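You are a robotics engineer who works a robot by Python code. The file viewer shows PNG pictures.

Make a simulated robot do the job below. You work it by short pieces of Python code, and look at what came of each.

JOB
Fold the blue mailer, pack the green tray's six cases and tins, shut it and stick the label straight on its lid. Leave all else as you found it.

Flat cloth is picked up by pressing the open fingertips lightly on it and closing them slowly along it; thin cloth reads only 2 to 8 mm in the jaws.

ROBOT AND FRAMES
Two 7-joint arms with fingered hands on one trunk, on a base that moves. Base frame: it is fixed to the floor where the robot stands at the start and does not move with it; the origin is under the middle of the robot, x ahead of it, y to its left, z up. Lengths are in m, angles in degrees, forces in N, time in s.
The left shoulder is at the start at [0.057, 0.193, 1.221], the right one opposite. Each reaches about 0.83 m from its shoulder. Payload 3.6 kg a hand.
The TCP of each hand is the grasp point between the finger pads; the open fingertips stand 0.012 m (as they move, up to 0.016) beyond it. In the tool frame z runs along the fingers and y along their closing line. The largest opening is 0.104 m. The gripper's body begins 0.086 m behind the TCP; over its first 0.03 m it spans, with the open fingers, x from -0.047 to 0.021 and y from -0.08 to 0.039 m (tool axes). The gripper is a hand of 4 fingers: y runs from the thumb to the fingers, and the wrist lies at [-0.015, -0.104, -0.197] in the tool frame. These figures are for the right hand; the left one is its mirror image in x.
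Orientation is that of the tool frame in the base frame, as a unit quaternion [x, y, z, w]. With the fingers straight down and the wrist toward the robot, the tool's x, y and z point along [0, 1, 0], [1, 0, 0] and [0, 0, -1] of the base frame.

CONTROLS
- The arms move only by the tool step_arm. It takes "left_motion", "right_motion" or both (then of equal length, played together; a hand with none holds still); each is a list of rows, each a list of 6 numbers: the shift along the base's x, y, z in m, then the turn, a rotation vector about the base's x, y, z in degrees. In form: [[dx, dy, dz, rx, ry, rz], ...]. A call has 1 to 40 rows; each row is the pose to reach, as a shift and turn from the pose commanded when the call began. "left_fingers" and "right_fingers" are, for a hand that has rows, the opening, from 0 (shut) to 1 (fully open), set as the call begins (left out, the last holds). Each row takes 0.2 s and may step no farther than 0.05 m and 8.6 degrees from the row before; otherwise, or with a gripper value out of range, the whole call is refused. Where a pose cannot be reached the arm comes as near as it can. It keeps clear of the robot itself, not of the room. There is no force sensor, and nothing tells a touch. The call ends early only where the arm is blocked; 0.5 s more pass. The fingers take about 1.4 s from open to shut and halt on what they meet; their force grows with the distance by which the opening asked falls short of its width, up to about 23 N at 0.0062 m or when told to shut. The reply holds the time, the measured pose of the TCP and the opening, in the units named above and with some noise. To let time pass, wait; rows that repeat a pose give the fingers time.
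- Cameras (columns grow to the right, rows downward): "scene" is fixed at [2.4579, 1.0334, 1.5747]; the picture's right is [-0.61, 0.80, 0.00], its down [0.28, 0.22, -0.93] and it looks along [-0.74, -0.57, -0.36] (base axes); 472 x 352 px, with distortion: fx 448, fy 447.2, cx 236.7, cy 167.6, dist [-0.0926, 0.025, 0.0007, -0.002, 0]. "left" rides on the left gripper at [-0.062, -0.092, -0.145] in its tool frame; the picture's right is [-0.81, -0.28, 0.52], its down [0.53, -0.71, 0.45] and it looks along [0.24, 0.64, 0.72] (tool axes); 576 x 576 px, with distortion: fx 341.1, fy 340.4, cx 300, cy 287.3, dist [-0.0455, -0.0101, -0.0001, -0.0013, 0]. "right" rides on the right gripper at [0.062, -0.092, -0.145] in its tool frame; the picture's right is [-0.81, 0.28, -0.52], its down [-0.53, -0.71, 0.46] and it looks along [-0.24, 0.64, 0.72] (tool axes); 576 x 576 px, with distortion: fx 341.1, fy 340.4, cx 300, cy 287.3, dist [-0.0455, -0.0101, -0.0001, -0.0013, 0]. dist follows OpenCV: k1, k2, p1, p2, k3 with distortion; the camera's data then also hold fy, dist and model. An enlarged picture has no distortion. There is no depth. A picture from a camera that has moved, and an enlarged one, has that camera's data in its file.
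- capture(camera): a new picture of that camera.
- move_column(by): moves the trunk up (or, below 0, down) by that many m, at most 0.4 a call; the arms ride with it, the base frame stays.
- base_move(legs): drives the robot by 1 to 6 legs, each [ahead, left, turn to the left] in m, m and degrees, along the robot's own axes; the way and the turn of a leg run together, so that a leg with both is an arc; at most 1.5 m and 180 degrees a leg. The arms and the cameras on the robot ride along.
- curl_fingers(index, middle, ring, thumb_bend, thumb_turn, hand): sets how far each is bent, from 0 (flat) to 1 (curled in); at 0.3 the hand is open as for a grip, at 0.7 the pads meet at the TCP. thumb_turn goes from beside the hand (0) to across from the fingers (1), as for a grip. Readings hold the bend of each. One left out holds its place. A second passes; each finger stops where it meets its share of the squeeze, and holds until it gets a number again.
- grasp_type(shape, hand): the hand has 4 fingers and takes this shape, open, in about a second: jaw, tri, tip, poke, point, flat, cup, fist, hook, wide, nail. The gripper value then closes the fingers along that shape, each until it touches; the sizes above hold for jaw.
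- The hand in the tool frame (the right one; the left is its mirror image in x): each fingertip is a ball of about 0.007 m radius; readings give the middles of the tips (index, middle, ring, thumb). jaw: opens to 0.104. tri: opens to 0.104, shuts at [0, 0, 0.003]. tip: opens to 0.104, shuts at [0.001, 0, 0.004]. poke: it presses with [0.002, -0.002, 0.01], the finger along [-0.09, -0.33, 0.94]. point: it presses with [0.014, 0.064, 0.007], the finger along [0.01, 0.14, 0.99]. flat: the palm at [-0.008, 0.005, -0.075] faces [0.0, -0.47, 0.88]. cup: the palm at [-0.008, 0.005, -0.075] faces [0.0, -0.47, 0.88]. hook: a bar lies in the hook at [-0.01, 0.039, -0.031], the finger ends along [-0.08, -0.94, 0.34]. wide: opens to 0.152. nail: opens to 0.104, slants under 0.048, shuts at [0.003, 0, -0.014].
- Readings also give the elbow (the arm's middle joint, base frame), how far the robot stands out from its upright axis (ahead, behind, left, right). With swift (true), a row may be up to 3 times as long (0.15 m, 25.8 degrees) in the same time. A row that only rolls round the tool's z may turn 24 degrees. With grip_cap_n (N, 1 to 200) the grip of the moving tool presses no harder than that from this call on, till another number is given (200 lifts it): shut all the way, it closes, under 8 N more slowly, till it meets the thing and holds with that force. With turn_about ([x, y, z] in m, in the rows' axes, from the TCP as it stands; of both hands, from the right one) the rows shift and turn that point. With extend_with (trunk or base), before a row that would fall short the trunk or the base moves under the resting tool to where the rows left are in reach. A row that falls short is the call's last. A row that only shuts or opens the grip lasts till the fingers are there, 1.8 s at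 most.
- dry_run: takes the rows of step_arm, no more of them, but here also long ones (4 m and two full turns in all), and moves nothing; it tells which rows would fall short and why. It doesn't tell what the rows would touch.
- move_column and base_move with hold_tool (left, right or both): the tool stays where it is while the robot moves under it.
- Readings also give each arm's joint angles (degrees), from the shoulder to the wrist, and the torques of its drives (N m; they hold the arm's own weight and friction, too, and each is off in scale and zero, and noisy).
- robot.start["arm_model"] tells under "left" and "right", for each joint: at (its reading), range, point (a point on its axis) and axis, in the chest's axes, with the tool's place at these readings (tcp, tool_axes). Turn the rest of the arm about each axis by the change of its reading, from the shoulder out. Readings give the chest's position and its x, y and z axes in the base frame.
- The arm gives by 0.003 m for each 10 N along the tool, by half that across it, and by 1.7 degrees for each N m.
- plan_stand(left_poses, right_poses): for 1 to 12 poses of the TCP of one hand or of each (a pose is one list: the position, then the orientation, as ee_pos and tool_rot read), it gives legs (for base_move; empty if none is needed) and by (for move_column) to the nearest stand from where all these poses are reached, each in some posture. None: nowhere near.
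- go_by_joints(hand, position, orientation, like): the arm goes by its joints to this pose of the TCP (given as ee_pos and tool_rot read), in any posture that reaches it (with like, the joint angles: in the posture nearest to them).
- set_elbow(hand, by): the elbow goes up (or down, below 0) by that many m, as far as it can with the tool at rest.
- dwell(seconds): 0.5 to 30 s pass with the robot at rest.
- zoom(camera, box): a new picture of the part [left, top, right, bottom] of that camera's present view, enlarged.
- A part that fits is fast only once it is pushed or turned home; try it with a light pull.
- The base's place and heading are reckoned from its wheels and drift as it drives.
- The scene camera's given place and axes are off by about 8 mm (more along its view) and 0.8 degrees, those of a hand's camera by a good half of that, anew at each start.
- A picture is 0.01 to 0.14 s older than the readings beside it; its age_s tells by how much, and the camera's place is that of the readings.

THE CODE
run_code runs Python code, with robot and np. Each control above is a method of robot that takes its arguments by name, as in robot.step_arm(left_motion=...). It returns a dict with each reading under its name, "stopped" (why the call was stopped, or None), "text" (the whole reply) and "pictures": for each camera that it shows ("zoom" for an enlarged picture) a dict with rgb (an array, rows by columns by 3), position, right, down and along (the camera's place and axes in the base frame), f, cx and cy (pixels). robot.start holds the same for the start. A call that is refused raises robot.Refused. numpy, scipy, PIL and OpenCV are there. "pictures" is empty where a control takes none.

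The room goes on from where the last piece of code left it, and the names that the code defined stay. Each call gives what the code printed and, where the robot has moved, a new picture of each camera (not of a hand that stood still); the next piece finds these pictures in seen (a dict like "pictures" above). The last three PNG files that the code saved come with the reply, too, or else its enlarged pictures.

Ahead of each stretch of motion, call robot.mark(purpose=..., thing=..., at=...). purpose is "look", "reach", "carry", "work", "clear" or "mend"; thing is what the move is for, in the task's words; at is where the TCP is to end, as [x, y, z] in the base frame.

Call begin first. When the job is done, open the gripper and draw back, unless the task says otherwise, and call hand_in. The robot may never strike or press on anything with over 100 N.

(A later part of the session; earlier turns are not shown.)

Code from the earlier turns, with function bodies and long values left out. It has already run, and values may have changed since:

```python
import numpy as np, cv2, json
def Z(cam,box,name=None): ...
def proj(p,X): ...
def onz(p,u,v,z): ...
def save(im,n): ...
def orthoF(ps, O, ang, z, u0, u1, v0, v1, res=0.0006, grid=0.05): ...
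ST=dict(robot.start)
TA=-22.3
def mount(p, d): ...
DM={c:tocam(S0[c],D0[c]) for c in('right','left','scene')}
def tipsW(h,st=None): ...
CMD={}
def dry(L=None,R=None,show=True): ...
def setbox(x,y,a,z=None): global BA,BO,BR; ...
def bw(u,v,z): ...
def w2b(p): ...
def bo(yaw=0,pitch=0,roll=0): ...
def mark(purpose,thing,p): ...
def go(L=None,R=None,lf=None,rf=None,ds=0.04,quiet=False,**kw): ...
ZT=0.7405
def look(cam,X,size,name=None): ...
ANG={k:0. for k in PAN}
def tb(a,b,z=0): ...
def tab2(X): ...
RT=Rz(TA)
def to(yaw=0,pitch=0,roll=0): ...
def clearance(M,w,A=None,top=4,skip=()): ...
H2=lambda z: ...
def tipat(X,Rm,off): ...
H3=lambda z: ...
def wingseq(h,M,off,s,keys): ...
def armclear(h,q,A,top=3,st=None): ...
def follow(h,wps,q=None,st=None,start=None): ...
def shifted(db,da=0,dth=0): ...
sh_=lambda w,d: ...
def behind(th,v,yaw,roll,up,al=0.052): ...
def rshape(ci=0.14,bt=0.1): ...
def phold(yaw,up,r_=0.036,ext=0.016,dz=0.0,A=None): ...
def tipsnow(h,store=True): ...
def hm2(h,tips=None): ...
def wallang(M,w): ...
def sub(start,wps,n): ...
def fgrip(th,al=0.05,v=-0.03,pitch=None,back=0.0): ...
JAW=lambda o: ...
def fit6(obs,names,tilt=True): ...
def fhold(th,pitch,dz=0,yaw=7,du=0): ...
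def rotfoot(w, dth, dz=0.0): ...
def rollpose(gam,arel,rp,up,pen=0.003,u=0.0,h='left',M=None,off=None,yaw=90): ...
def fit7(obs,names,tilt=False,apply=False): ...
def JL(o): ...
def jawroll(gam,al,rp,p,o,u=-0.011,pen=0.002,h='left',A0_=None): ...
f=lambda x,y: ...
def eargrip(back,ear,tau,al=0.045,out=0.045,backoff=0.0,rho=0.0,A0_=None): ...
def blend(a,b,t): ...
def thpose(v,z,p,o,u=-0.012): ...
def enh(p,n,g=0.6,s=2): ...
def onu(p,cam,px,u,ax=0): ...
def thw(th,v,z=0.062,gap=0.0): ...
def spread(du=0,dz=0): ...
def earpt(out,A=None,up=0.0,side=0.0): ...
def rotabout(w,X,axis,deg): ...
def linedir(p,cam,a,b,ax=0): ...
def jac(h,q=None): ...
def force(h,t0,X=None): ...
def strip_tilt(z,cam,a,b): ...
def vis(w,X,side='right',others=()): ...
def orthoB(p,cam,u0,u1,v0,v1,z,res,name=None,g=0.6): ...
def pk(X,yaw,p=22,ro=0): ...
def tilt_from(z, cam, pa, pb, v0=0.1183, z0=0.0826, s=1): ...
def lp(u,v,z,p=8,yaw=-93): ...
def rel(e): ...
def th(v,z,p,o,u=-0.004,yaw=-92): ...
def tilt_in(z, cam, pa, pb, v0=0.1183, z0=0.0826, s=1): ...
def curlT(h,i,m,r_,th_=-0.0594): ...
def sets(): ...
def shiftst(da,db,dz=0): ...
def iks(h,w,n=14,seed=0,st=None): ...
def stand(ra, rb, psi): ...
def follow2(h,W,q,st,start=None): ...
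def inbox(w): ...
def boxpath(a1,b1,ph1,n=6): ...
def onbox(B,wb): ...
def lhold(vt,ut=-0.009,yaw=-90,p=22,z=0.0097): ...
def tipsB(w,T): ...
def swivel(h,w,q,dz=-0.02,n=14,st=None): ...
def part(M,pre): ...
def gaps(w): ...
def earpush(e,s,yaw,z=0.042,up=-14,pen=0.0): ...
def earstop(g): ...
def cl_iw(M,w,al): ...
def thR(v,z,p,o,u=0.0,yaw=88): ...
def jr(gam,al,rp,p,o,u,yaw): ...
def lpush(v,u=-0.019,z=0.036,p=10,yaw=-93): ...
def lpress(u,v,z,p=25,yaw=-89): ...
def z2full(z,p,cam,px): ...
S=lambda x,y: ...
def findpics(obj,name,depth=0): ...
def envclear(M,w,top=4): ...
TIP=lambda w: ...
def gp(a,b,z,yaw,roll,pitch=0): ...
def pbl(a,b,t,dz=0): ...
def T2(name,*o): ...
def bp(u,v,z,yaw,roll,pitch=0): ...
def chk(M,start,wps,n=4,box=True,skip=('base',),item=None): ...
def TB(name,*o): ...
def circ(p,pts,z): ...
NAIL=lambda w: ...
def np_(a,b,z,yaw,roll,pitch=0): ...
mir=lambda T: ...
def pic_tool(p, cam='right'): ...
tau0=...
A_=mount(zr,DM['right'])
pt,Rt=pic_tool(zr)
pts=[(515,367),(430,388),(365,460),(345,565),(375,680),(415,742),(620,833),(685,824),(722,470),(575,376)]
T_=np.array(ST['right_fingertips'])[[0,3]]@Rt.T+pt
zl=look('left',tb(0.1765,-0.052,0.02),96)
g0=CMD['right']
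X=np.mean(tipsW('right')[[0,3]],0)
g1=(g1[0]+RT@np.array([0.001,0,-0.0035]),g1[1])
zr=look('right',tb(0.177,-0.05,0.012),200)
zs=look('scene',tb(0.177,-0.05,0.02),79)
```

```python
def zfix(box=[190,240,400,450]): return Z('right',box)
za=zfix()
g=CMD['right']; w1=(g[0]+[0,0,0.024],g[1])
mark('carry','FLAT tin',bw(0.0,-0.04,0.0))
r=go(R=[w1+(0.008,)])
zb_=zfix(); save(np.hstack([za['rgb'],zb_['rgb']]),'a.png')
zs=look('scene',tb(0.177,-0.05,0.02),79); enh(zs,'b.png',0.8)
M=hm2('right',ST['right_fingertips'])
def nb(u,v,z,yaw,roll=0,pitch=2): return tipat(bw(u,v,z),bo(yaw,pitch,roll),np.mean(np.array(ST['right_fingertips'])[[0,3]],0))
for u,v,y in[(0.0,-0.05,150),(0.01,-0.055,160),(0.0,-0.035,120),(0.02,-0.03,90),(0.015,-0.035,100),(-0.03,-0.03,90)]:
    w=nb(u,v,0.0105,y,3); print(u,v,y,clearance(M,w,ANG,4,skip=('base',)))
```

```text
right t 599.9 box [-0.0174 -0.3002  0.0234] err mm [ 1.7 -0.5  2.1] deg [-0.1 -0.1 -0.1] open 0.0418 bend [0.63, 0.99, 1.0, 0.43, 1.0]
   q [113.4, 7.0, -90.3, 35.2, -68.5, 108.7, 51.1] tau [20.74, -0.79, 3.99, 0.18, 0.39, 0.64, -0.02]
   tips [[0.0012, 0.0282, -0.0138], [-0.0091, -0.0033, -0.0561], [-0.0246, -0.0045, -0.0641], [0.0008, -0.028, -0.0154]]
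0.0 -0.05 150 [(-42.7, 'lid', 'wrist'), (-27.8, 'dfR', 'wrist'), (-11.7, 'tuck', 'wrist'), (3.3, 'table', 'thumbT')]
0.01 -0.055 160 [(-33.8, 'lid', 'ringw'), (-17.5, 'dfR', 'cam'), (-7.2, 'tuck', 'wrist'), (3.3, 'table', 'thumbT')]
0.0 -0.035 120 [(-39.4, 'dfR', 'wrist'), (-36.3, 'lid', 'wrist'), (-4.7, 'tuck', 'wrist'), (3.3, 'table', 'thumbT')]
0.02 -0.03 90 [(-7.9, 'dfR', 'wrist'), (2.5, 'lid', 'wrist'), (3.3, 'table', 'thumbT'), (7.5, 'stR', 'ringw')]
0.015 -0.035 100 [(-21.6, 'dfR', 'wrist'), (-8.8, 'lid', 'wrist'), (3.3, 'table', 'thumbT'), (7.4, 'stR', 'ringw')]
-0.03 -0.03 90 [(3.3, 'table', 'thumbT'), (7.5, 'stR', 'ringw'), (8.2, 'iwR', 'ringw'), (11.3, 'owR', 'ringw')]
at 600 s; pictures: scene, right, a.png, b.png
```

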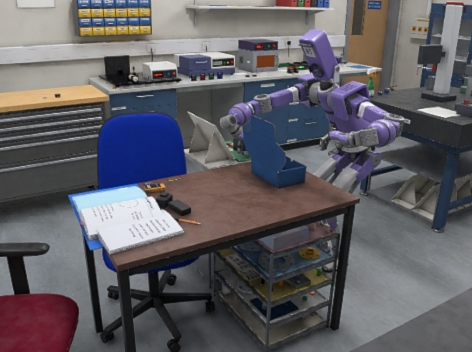

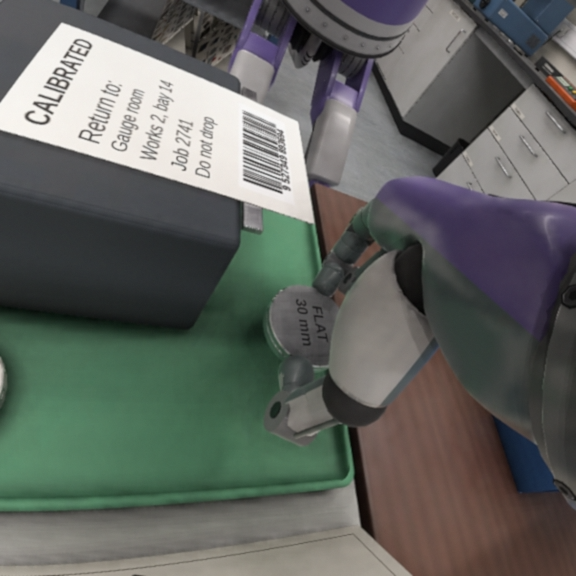

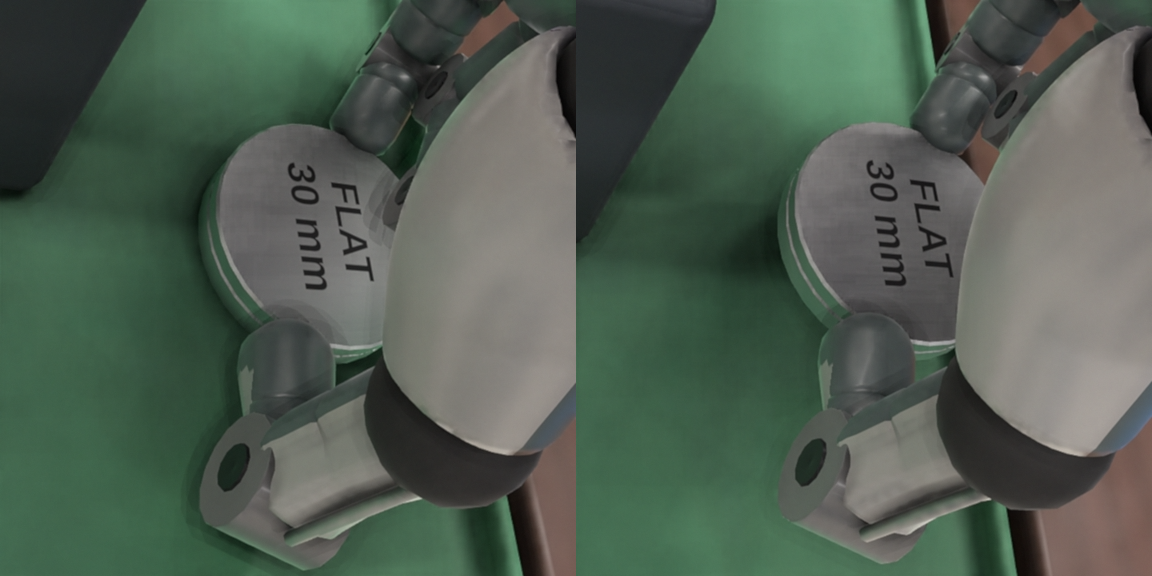

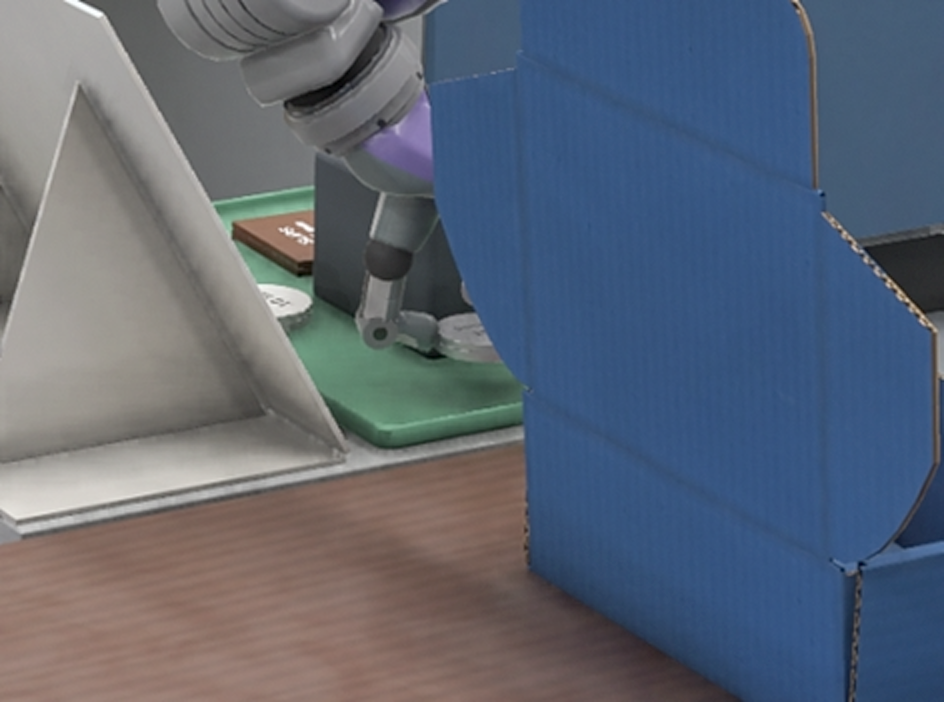

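```python
def hmn(tips):
    nm,Pp,r=hm2('right',tips); t=np.array(tips)
    return nm+['thIP','ixDIP','ixPIP'],np.r_[Pp,[t[3]+[0,-0.027,-0.004],t[0]+[0.002,0.017,-0.013],t[0]+[0.004,0.032,-0.037]]],np.r_[r,0.0095,0.0095,0.0105]
M=hmn(np.array(ST['right_fingertips'])+[[0,0.005,0],[0,0,0],[0,0,0],[0,-0.005,0]])
for y in(50,60,70,80):
  for u,v in[(0.03,-0.03),(0.02,-0.04),(0.01,-0.05),(0.035,-0.02)]:
    w=nb(u,v,0.0105,y,-3); c=[x for x in clearance(M,w,ANG,4,skip=('base',)) if x[1]!='table'][:2]
    q,e_,a_=follow('right',[(tb(0.16,0.05,0.11),to(100,0)),(w[0]+[0,0,0.1],w[1]),w])[-1]
    print(y,u,v,c,np.round(q).astype(int).tolist(),round(e_,1),armclear('right',q,ANG,1)[0])
```

```text
50 0.03 -0.03 [(-5.1, 'back', 'ring2'), (2.0, 'lid', 'palm')] [136, -16, -145, 64, -35, 10, 170] 9.0 [(57, 'stR', 9)]
50 0.02 -0.04 [(4.9, 'back', 'ring2'), (8.4, 'stR', 'ringw')] [138, -14, -145, 68, -36, 8, 170] 10.5 [(59, 'stR', 9)]
50 0.01 -0.05 [(4.8, 'iwR', 'thIP'), (5.6, 'stR', 'ringw')] [139, -12, -145, 72, -36, 7, 170] 12.1 [(62, 'stR', 9)]
50 0.035 -0.02 [(-8.5, 'back', 'ring1'), (-2.8, 'lid', 'palm')] [135, -18, -145, 60, -35, 12, 170] 8.3 [(55, 'dfR', 9)]
60 0.03 -0.03 [(-3.1, 'back', 'ring2'), (1.7, 'lid', 'palm')] [134, -12, -139, 65, -48, 12, 169] 0.0 [(55, 'stR', 9)]
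60 0.02 -0.04 [(6.8, 'back', 'ring2'), (6.8, 'stR', 'ringw')] [137, -12, -142, 71, -46, 8, 169] 0.0 [(57, 'stR', 9)]
60 0.01 -0.05 [(-1.2, 'iwR', 'thIP'), (2.1, 'efR', 'thIP')] [140, -12, -144, 75, -44, 5, 169] 0.0 [(59, 'stR', 9)]
60 0.035 -0.02 [(-8.1, 'back', 'ring2'), (-3.1, 'lid', 'palm')] [132, -13, -137, 62, -49, 15, 168] 0.0 [(55, 'stR', 9)]
70 0.03 -0.03 [(0.1, 'back', 'ring2'), (2.4, 'lid', 'palm')] [111, -1, -96, 60, -90, 40, 161] 0.0 [(44, 'dfR', 9)]
70 0.02 -0.04 [(4.4, 'iwR', 'thIP'), (6.0, 'stR', 'ringw')] [111, 2, -97, 65, -92, 39, 165] 0.0 [(54, 'dfR', 9)]
70 0.01 -0.05 [(-5.6, 'iwR', 'thIP'), (-2.3, 'efR', 'thIP')] [122, 2, -114, 71, -78, 27, 167] 0.0 [(61, 'stR', 9)]
70 0.035 -0.02 [(-4.9, 'back', 'ring2'), (-2.4, 'lid', 'palm')] [111, -4, -96, 56, -88, 40, 159] 0.0 [(39, 'dfR', 9)]
80 0.03 -0.03 [(3.4, 'back', 'palm'), (4.1, 'lid', 'palm')] [109, -4, -92, 52, -80, 46, 140] 0.0 [(25, 'dfR', 9)]
80 0.02 -0.04 [(1.7, 'iwR', 'thIP'), (5.0, 'ebR', 'thIP')] [109, 0, -93, 59, -82, 45, 144] 0.0 [(35, 'dfR', 9)]
80 0.01 -0.05 [(-8.3, 'iwR', 'thIP'), (-3.3, 'ebR', 'thIP')] [110, 3, -93, 64, -84, 44, 147] 0.0 [(45, 'dfR', 9)]
80 0.035 -0.02 [(-1.6, 'back', 'palm'), (-0.7, 'lid', 'palm')] [109, -7, -91, 48, -79, 47, 138] 0.0 [(20, 'dfR', 9)]
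at 600 s; pictures: none, as the robot has not moved
```

```python
def nt(a,b,z,yaw,roll=0,pitch=2): return tipat(tb(a,b,z),to(yaw,pitch,roll),np.mean(np.array(ST['right_fingertips'])[[0,3]],0))
W=[nt(0.175,-0.01,0.045,140,2),nt(0.17,0.03,0.07,112,0),nt(0.17,0.065,0.105,92,0),nb(-0.005,-0.1,0.108,80,-3,0),nb(0.013,-0.033,0.10,74,-3,-1),nb(0.015,-0.034,0.03,74,-3,-1),nb(0.015,-0.034,0.0105,74,-3,0)]
print(chk(M,CMD['right'],W))
for q,e_,a_ in follow('right',W): print(np.round(q).astype(int).tolist(),round(e_,1),armclear('right',q,ANG,1)[0])
t=dry(R=W)
```

```text
[(18, 'rimL', 'indexT'), (30, 'rimL', 'thumbT'), (23.2, 'stR', 'index6'), (13.8, 'stR', 'indexT'), (12.9, 'stR', 'thIP'), (9.4, 'iwR', 'thIP'), (9.3, 'iwR', 'thIP')]
[112, 12, -86, 47, -64, 98, 72] 0.0 [(89, 'dfR', 9)]
[112, 23, -83, 71, -64, 75, 105] 0.0 [(109, 'dfR', 9)]
[116, 26, -85, 84, -71, 61, 134] 0.0 [(124, 'dfR', 9)]
[120, 14, -90, 81, -83, 52, 156] 0.0 [(96, 'dfR', 9)]
[121, 1, -92, 69, -87, 51, 164] 0.0 [(66, 'tuck', 9)]
[114, 0, -95, 64, -89, 45, 161] 0.0 [(52, 'dfR', 9)]
[111, 0, -96, 63, -89, 43, 159] 0.0 [(50, 'dfR', 9)]
every row is in reach
at 600 s; pictures: scene
```

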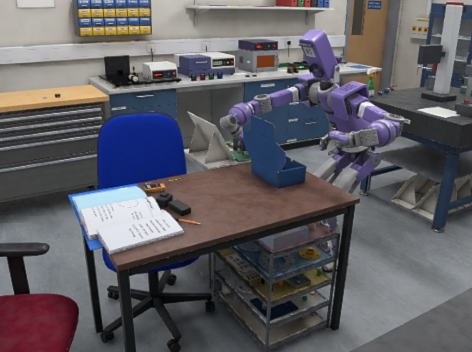

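```python
mark('carry','FLAT tin',W[-1][0])
r=go(R=[w+(0.025,) for w in W[:-1]]+[W[-1]+(0.007,)])
print(np.round(w2b(tipsW('right')[[0,3]]),4))
zb_=zfix(); save(np.hstack([za['rgb'],zb_['rgb']]),'a.png')
zl=look('left',bw(0.0,-0.03,0.05),240); enh(zl,'b.png',0.7)
```

```text
right t 605.0 box [ 0.0161 -0.0351 -0.0031] err mm [-0.6 -0.5  0.9] deg [-0.4 -0.   0. ] open 0.0418 bend [0.63, 0.99, 1.0, 0.43, 1.0]
   q [111.0, -0.5, -95.0, 62.7, -90.5, 43.6, 159.3] tau [18.89, -1.62, 6.49, 1.3, 0.09, -0.62, 0.03]
   tips [[0.0012, 0.0282, -0.0138], [-0.0088, -0.0031, -0.0569], [-0.0246, -0.0045, -0.0641], [0.0008, -0.028, -0.0154]]
[[ 0.022  -0.0074  0.0104]
 [ 0.0068 -0.0615  0.0124]]
at 605 s; pictures: scene, right, a.png, b.png
```

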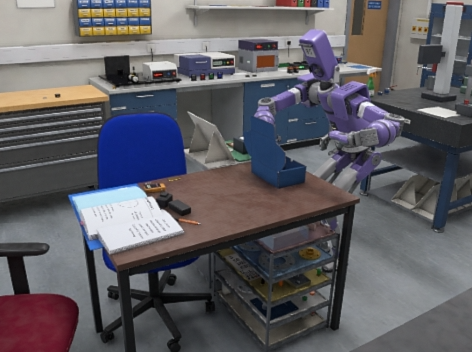

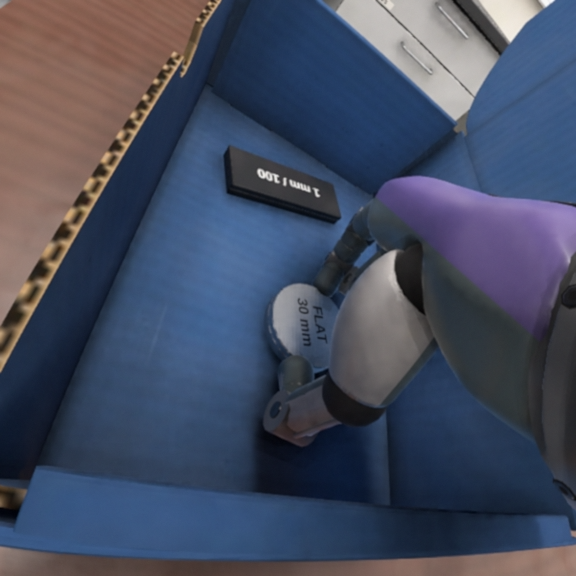

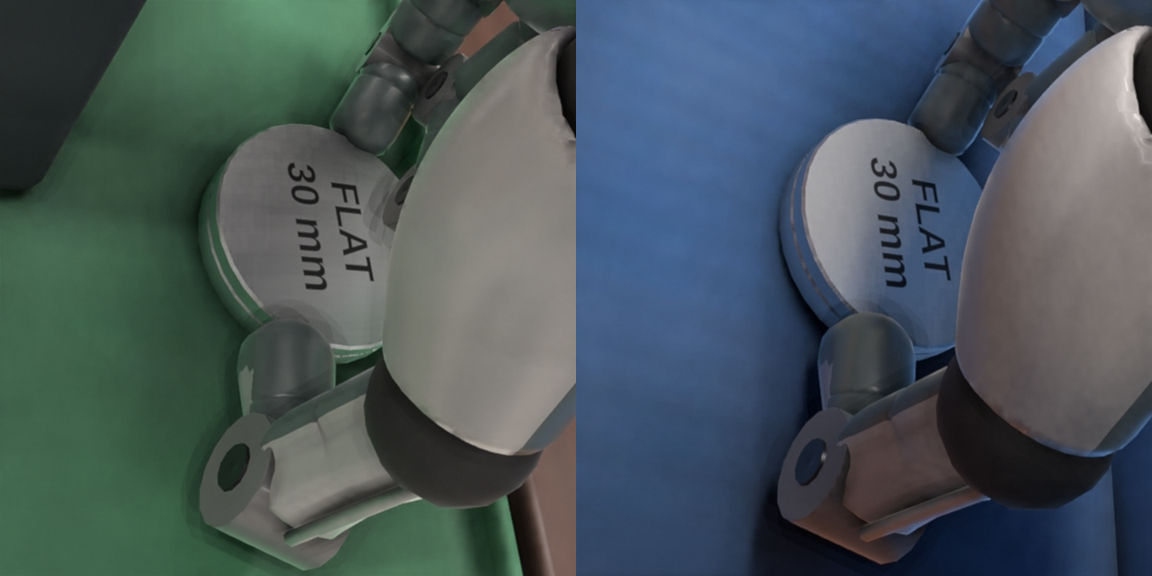

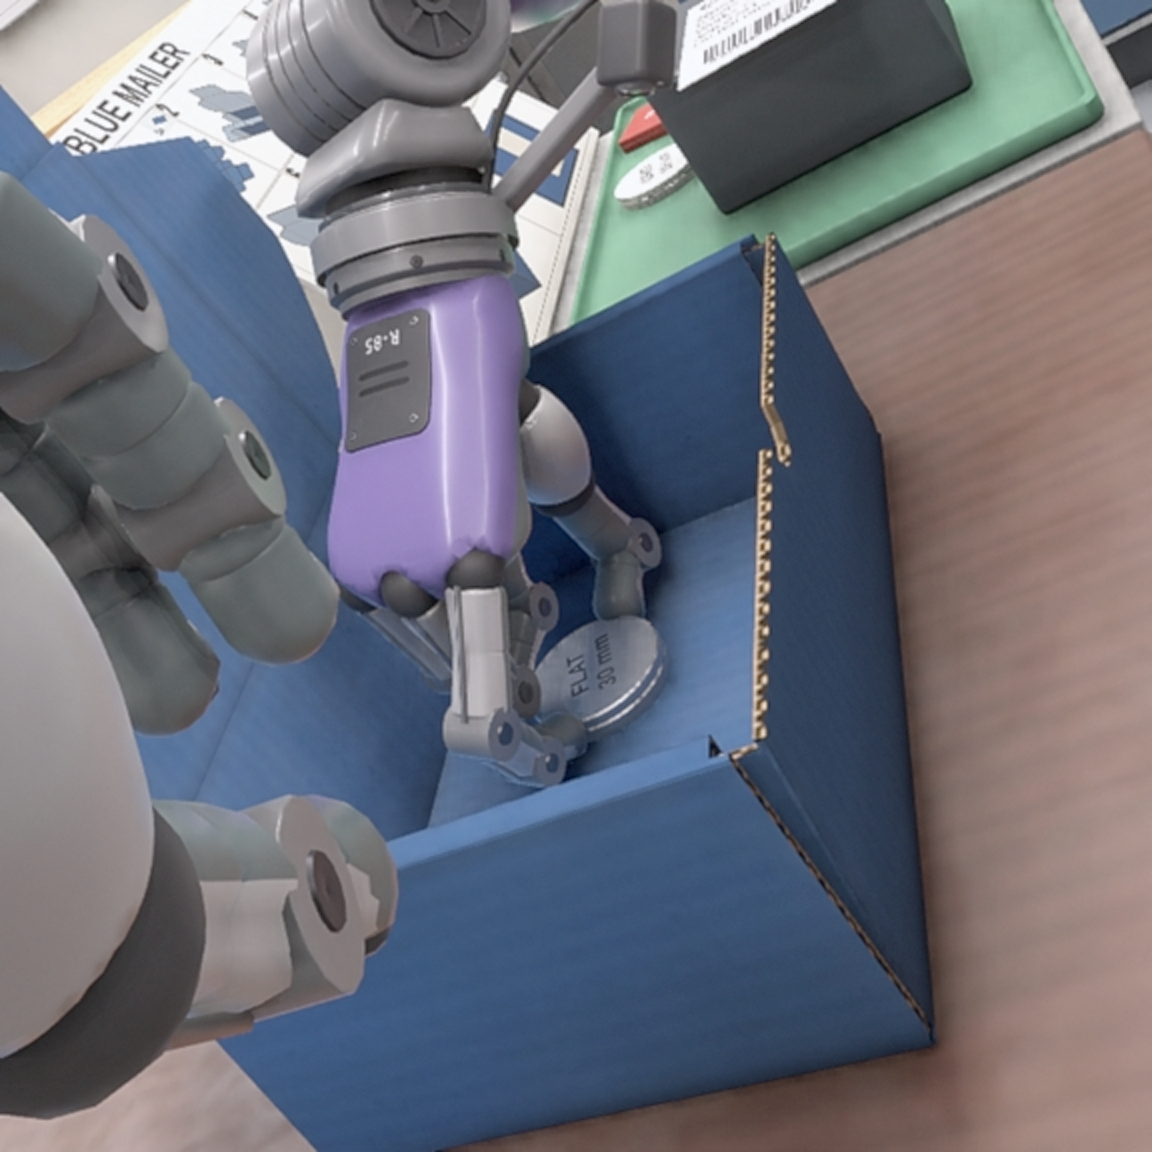

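```python
NC=np.array([0.001,0,-0.0135])
def nb(u,v,z,yaw,roll=0,pitch=1): return tipat(bw(u,v,z),bo(yaw,pitch,roll),NC)
def nt(a,b,z,yaw,roll=0,pitch=1): return tipat(tb(a,b,z),to(yaw,pitch,roll),NC)
def NL(w):
    # tips of the nail shape for a distance w between the ball middles
    z=np.interp(w,[0.05,0.057,0.0595,0.067,0.072,0.09,0.113],[-0.0145,-0.0138,-0.012,-0.0105,-0.007,-0.001,0.003])
    return [[0.0005,w/2,z],[-0.009,-0.0045,-0.049],[-0.025,-0.007,-0.056],[0.0005,-w/2,z-0.001]]
g=CMD['right']; Mo=hmn(NL(0.072))
W0=[(g[0]+[0,0,0.004],g[1]),(g[0]+[0,0,0.007],g[1]),nb(0.012,-0.032,0.06,75,-3,0),nb(0.005,-0.05,0.115,78,-3)]
W1=[nt(0.17,0.06,0.12,88),nt(0.21,-0.07,0.125,92),nt(0.214,-0.185,0.11,93),nt(0.214,-0.198,0.065,93)]
print(chk(Mo,g,W0+W1))
for q,e_,a_ in follow('right',W0+W1)[2:]: print(np.round(q).astype(int).tolist(),round(e_,1),armclear('right',q,ANG,1)[0])
t=dry(R=W0+W1)
if t.startswith('every'):
    mark('clear','FLAT tin',W0[-1][0])
    r=go(R=W0[:2]+[W0[2]+(0.025,),W0[3]],rf=0.55,quiet=True)
    mark('reach','GRID tin',tb(0.214,-0.198,0.0))
    r=go(R=W1)
    zr=look('right',tb(0.214,-0.22,0.01),260); enh(zr,'a.png',0.8)
    zl=look('left',tb(0.214,-0.22,0.03),96); enh(zl,'b.png',0.8)
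```

```text
[(6.2, 'iwR', 'thIP'), (6.2, 'iwR', 'thIP'), (6.6, 'iwR', 'thIP'), (-1.3, 'iwR', 'thIP'), (18.1, 'stR', 'thumbT'), (40, 'disp', 'thIP'), (37, 'disp', 'indexT'), (24, 'disp', 'ixDIP')]
[116, 1, -93, 67, -89, 47, 161] 0.0 [(59, 'dfR', 9)]
[120, 6, -89, 74, -85, 52, 160] 0.0 [(78, 'tuck', 9)]
[117, 28, -84, 87, -74, 61, 141] 0.0 [(139, 'dfR', 9)]
[116, 36, -79, 72, -64, 75, 116] 0.0 [(227, 'dfR', 9)]
[115, 42, -78, 60, -62, 85, 99] 0.0 [(329, 'dfR', 9)]
[110, 41, -78, 56, -62, 83, 93] 0.0 [(333, 'dfR', 9)]
every row is in reach
right t 609.7 box [ 0.0186 -0.4495  0.0535] err mm [ 1.9 -1.5  2. ] deg [ 0.   0.1 -0. ] open 0.0569 bend [0.53, 0.93, 0.95, 0.38, 1.0]
   q [110.0, 40.7, -77.3, 55.5, -62.7, 83.1, 93.2] tau [18.4, 1.09, 5.83, 0.72, 0.48, -0.07, -0.04]
   tips [[0.0001, 0.0355, -0.0071], [-0.0091, -0.0042, -0.0462], [-0.0255, -0.0073, -0.0545], [0.0003, -0.0366, -0.0085]]
at 610 s; pictures: scene, right, a.png, b.png
```

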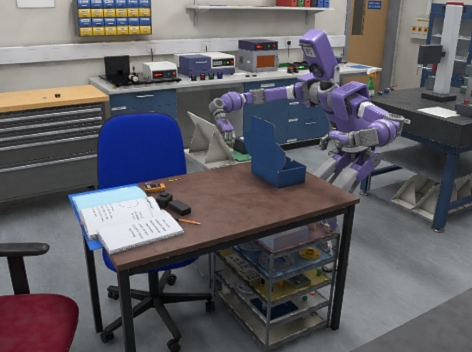

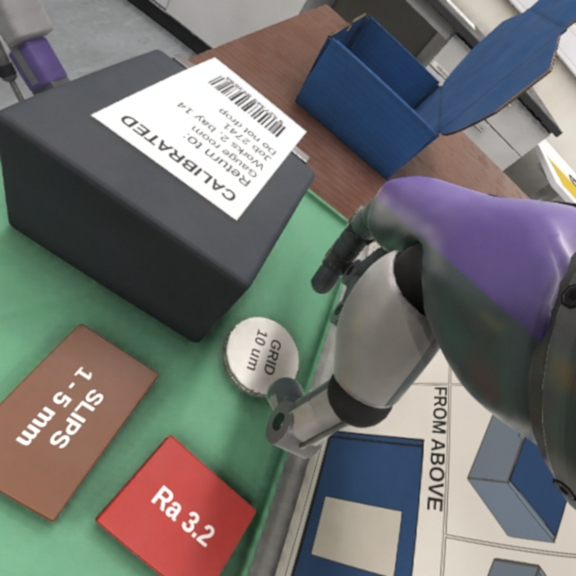

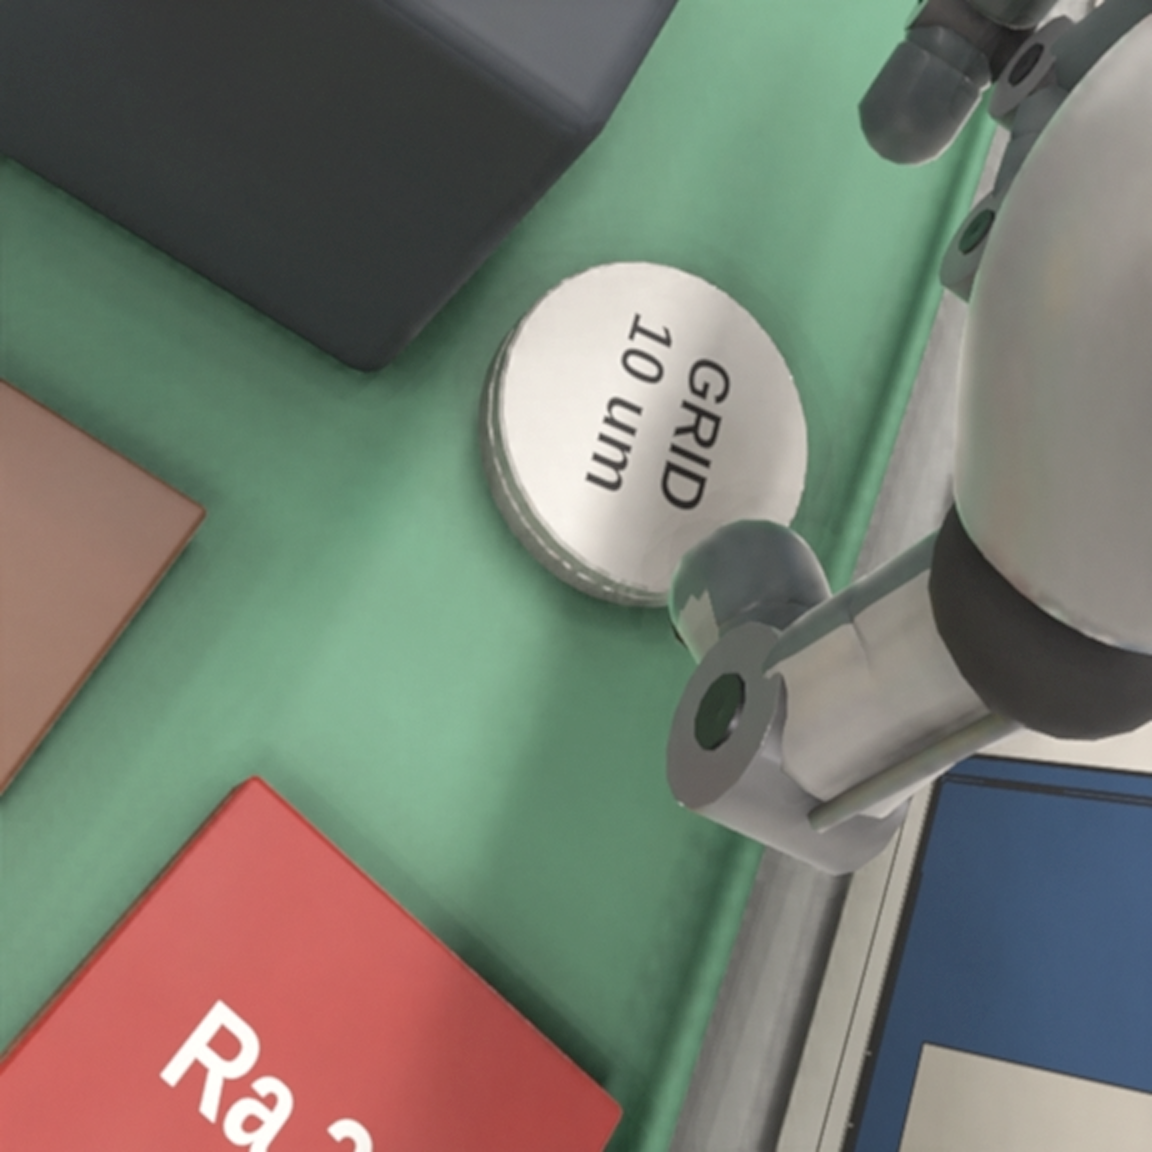

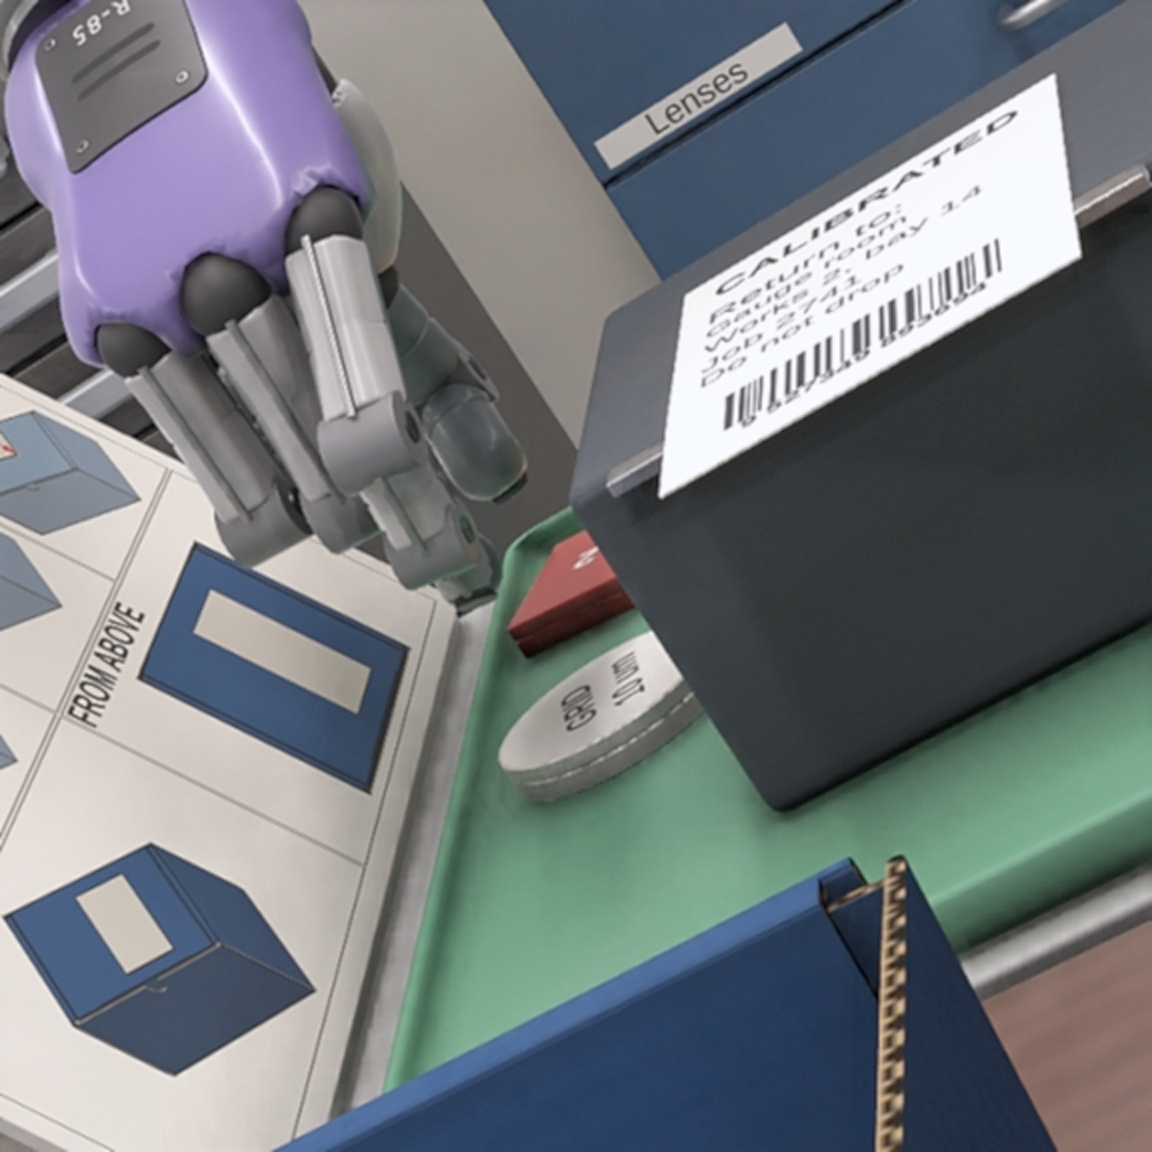

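```python
A_=mount(zr,DM['right']); B_=mount(zl,DM['left']); pr=robot.capture(camera='right')['pictures']['right']; C_=mount(pr,DM['right']); PG=pr
T2('G of GRID',(A_,710,383),(B_,585,722)); T2('m of um',(A_,607,472),(B_,622,662)); T2('red far-left',(A_,621,1111),(B_,508,630))
T2('label far-right',(C_,474,438),(B_,685,293)); T2('label near-right',(C_,186,232),(B_,1055,75)); T2('label near-left',(C_,432,116),(B_,1081,257)); T2('label far-left',(C_,612,264),(B_,659,497))
print(circ(A_,[(635,262),(560,285),(510,345),(500,410),(530,510),(580,568),(650,596),(795,520),(807,450),(780,355),(710,285)],0.0145))
O=lambda p,x,y,z=0.014: np.round(tab2(onz(p,*f(x,y),ZT+z))[:2],4)
print('red',O(A_,256,777),O(A_,621,1111),O(C_,196,1037))
print('brown',O(C_,163,648),O(A_,204,513),O(C_,105,1038))
print('disp far-right bottom',O(A_,370,370,0.006))
im=orthoF(C_,tb(0,0)[:2],TA,ZT+0.014,0.05,0.30,-0.38,-0.12,res=0.0003); save(im,'a.png')
enh(pr,'b.png',0.9)
zc=Z('right',[290,400,466,576]); enh(zc,'c.png',1.0)
```

```text
G of GRID [ 0.2187 -0.1876  0.0131] [0.0006, 0.0006]
m of um [ 0.2107 -0.2093  0.0137] [0.0011, 0.0011]
red far-left [ 0.2458 -0.2756  0.0129] [0.001, 0.001]
label far-right [ 0.155  -0.1852  0.0811] [0.001, 0.001]
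label near-right [ 0.0795 -0.1866  0.0805] [0.0007, 0.0007]
label near-left [ 0.078  -0.072   0.0796] [0.0008, 0.0008]
label far-left [ 0.1538 -0.071   0.0796] [0.0011, 0.0011]
(array([ 0.2135, -0.1987,  0.025 ]), array([ 0.3, -0.1,  0. , -0.2, -0.2,  0.3,  0.1,  0.1, -0.2, -0. ,  0. ]))
red [ 0.1886 -0.2641] [ 0.2442 -0.276 ] [ 0.1794 -0.3054]
brown [ 0.1225 -0.2406] [ 0.1673 -0.2423] [ 0.1643 -0.3123]
disp far-right bottom [ 0.1749 -0.2119]
at 610 s; pictures: a.png, b.png, c.png
```

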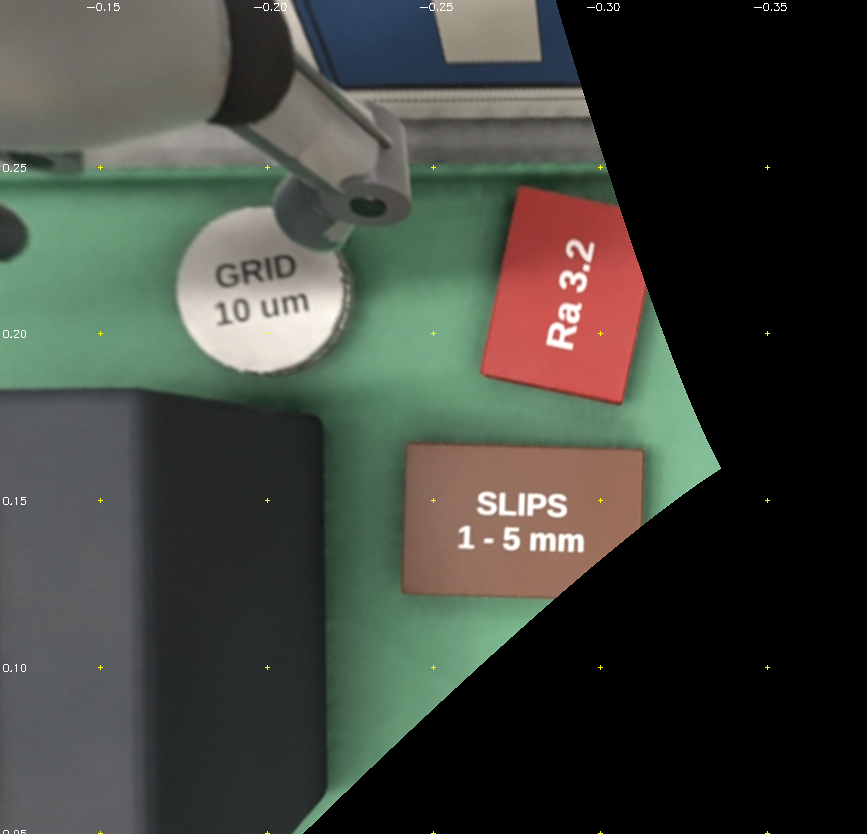

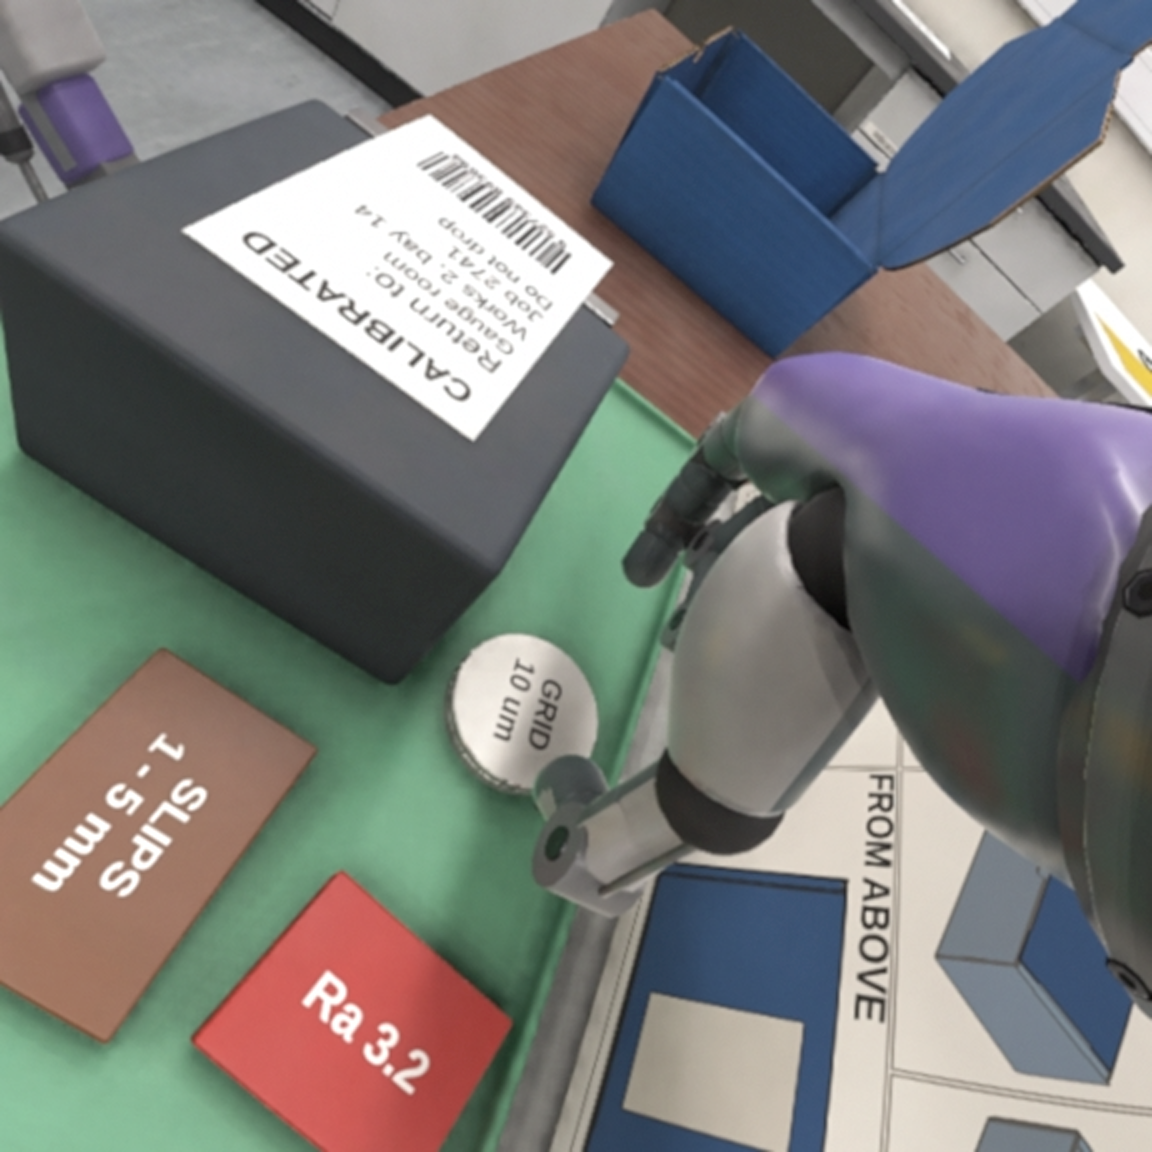

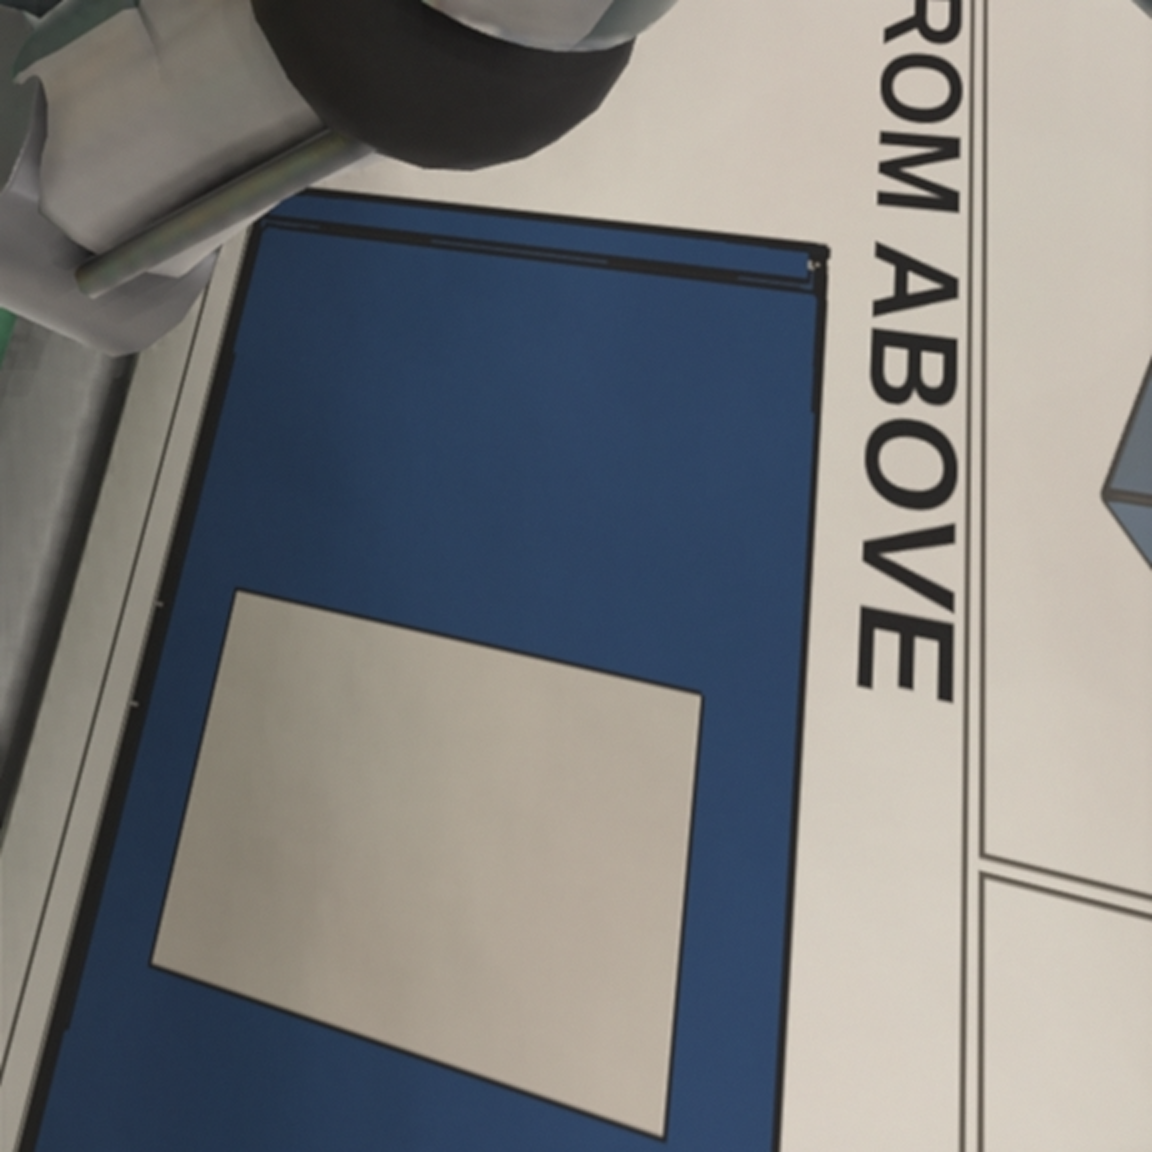

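```python
CMD['right']=(CMD['right'][0]+BR@np.array([0.0012,-0.0008,0.0017]),CMD['right'][1])
def tcp_at(a,b,z,yaw,pitch=1,roll=0):
    Rm=to(yaw,pitch,roll); X=tb(a,b,0.0125)-Rm@np.array([0.0005,0,-0.0125]); X[2]=ZT+z; return (X,Rm)
ga=tcp_at(0.2135,-0.1987,0.022,97); g=tcp_at(0.2135,-0.1987,0.0045,97); gb=tcp_at(0.2135,-0.1987,-0.0005,97)
print(envclear(hmn(NL(0.072)),g)); t=dry(R=[ga,g,gb])
if t.startswith('every'):
    r=go(R=[ga+(0.015,)],quiet=True); tau0=np.array(ST['right_joint torques'])
    print(np.round([tab2(x) for x in tipsW('right')[[0,3]]],4))
    zr=zfix(); enh(zr,'a.png',0.8)
```

```text
[(13, 'disp', 'palm'), (15, 'rimB', 'thIP'), (33, 'easel', 'ring5'), (34, 'label', 'palm')]
every row is in reach
[[ 0.2089 -0.1651  0.0284]
 [ 0.2174 -0.2367  0.0284]]
at 611 s; pictures: scene, right, a.png
```

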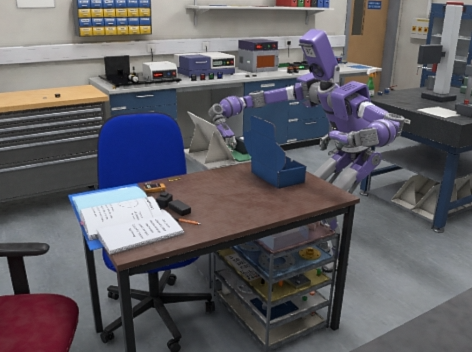

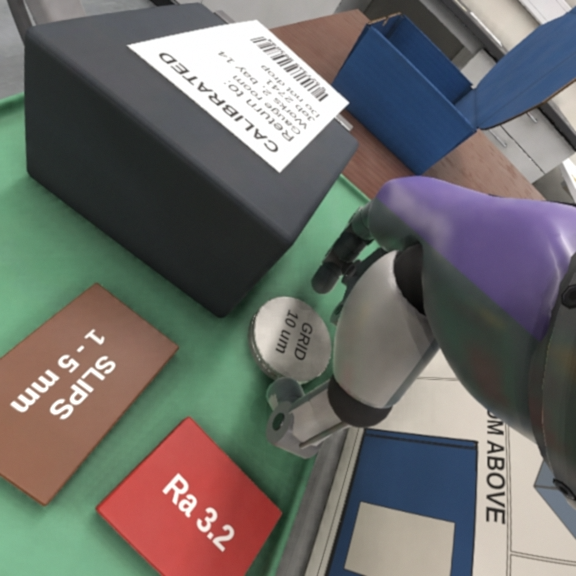

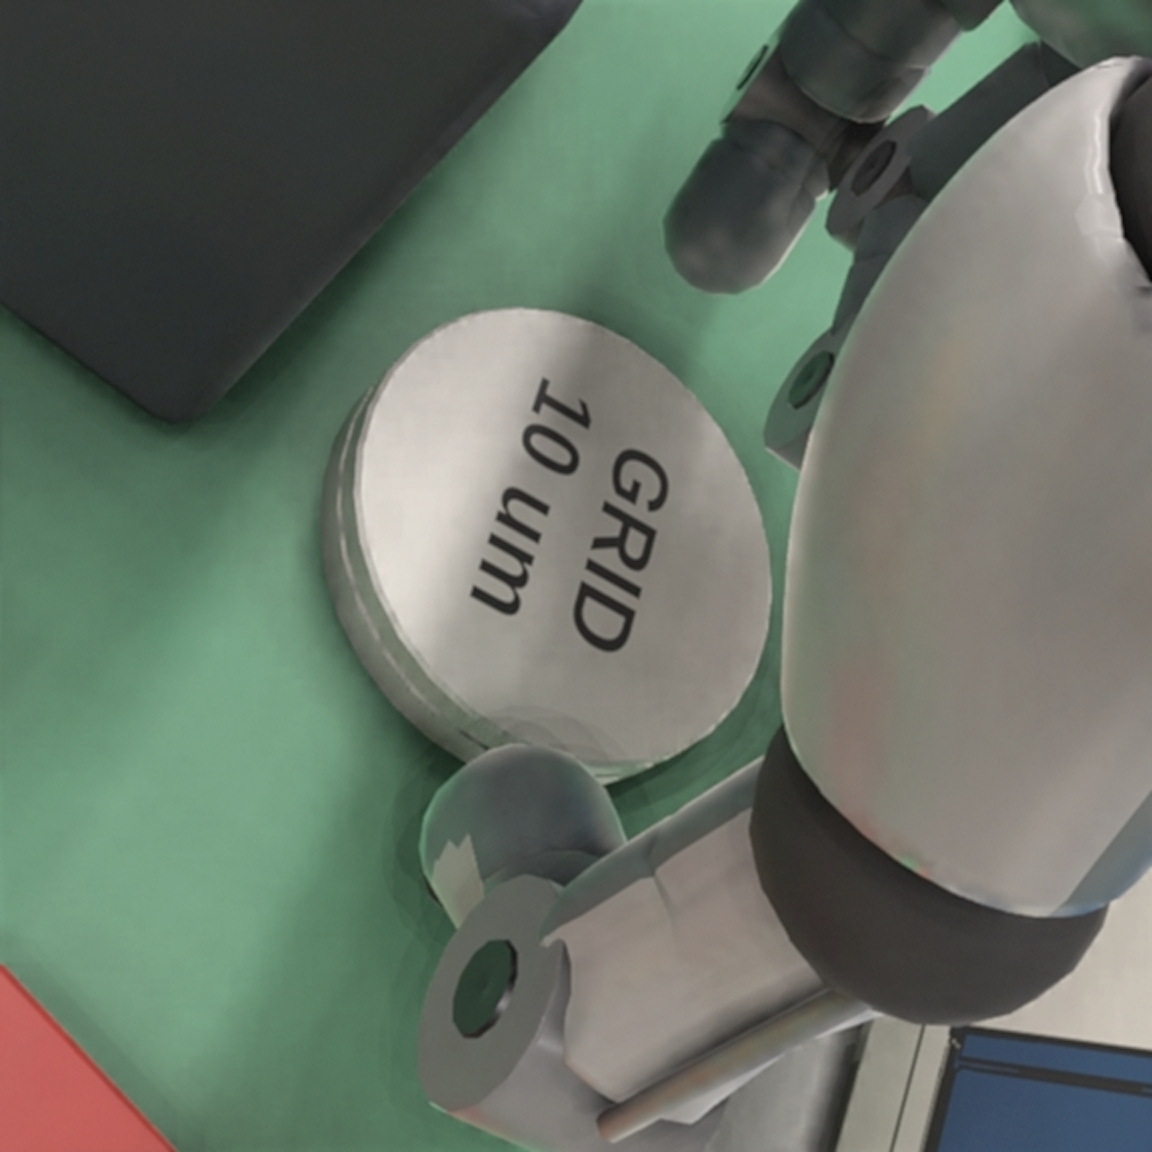

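```python
A_=mount(zr,DM['right']); pt,Rt=pic_tool(zr)
c,_=circ(A_,[(520,308),(430,335),(372,410),(358,500),(395,610),(460,700),(640,765),(735,705),(771,580),(735,455),(630,350)],0.014); print(c,_)
X=tb(c[0],c[1],0.014); d=Rt.T@(X-pt); print('tin in tool',np.round(d,4),'TCP z',tab2(pt)[2],tab2(ST['right_ee_pos'])[2])
dz=0.0045-np.mean([tab2(pt)[2],tab2(ST['right_ee_pos'])[2],0.022]); dh=X-(pt+Rt@np.array([0.0005,0,-0.0125])); dh[2]=dz; print(np.round(RT.T@dh,4))
g=(CMD['right'][0]+dh,CMD['right'][1]); gb=(g[0]+[0,0,-0.0045],g[1])
if np.linalg.norm(dh[:2])<0.004:
    r=go(R=[g+(0.006,)],quiet=True); F=force('right',tau0); print(F,np.round([tab2(x) for x in tipsW('right')[[0,3]]],4))
    r=go(R=[gb+(0.0025,)]+[gb]*4,rf=0,grip_cap_n=5); print(force('right',tau0),np.round([tab2(x) for x in tipsW('right')[[0,3]]],4))
    za=zfix(); enh(za,'a.png',0.8)
    zl=look('left',tb(0.214,-0.2,0.02),96); enh(zl,'b.png',0.8)
```

```text
[ 0.2164 -0.1983  0.0246] [ 0.4  0.2  0.1  0.2 -0.5 -0.2  0.3  0.1  0.1  0.1 -0.7]
tin in tool [-0.0014  0.0013  0.0064] TCP z 0.020382240504088878 0.02059999999999995
[ 0.0017  0.0019 -0.0165]
[-2.   0.1 -3.6] [[ 0.2118 -0.1624  0.015 ]
 [ 0.2202 -0.2341  0.0152]]
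right t 613.4 box [ 0.0174 -0.4472  0.0008] err mm [-0.  -0.4 -0.2] deg [ 0.   0.  -0.1] open 0.0497 bend [0.61, 0.98, 1.0, 0.39, 1.0]
   q [105.9, 35.8, -77.8, 46.8, -63.3, 83.2, 83.6] tau [18.54, 2.01, 4.96, 1.09, 0.49, 0.1, 0.0]
   tips [[0.0017, 0.0304, -0.0128], [-0.0092, -0.0025, -0.0554], [-0.0251, -0.0058, -0.0633], [0.0004, -0.0304, -0.014]]
[-1.3 -0.5 -0.2] [[ 0.2103 -0.1672  0.0141]
 [ 0.2189 -0.2274  0.0142]]
at 613 s; pictures: scene, right, a.png, b.png
```

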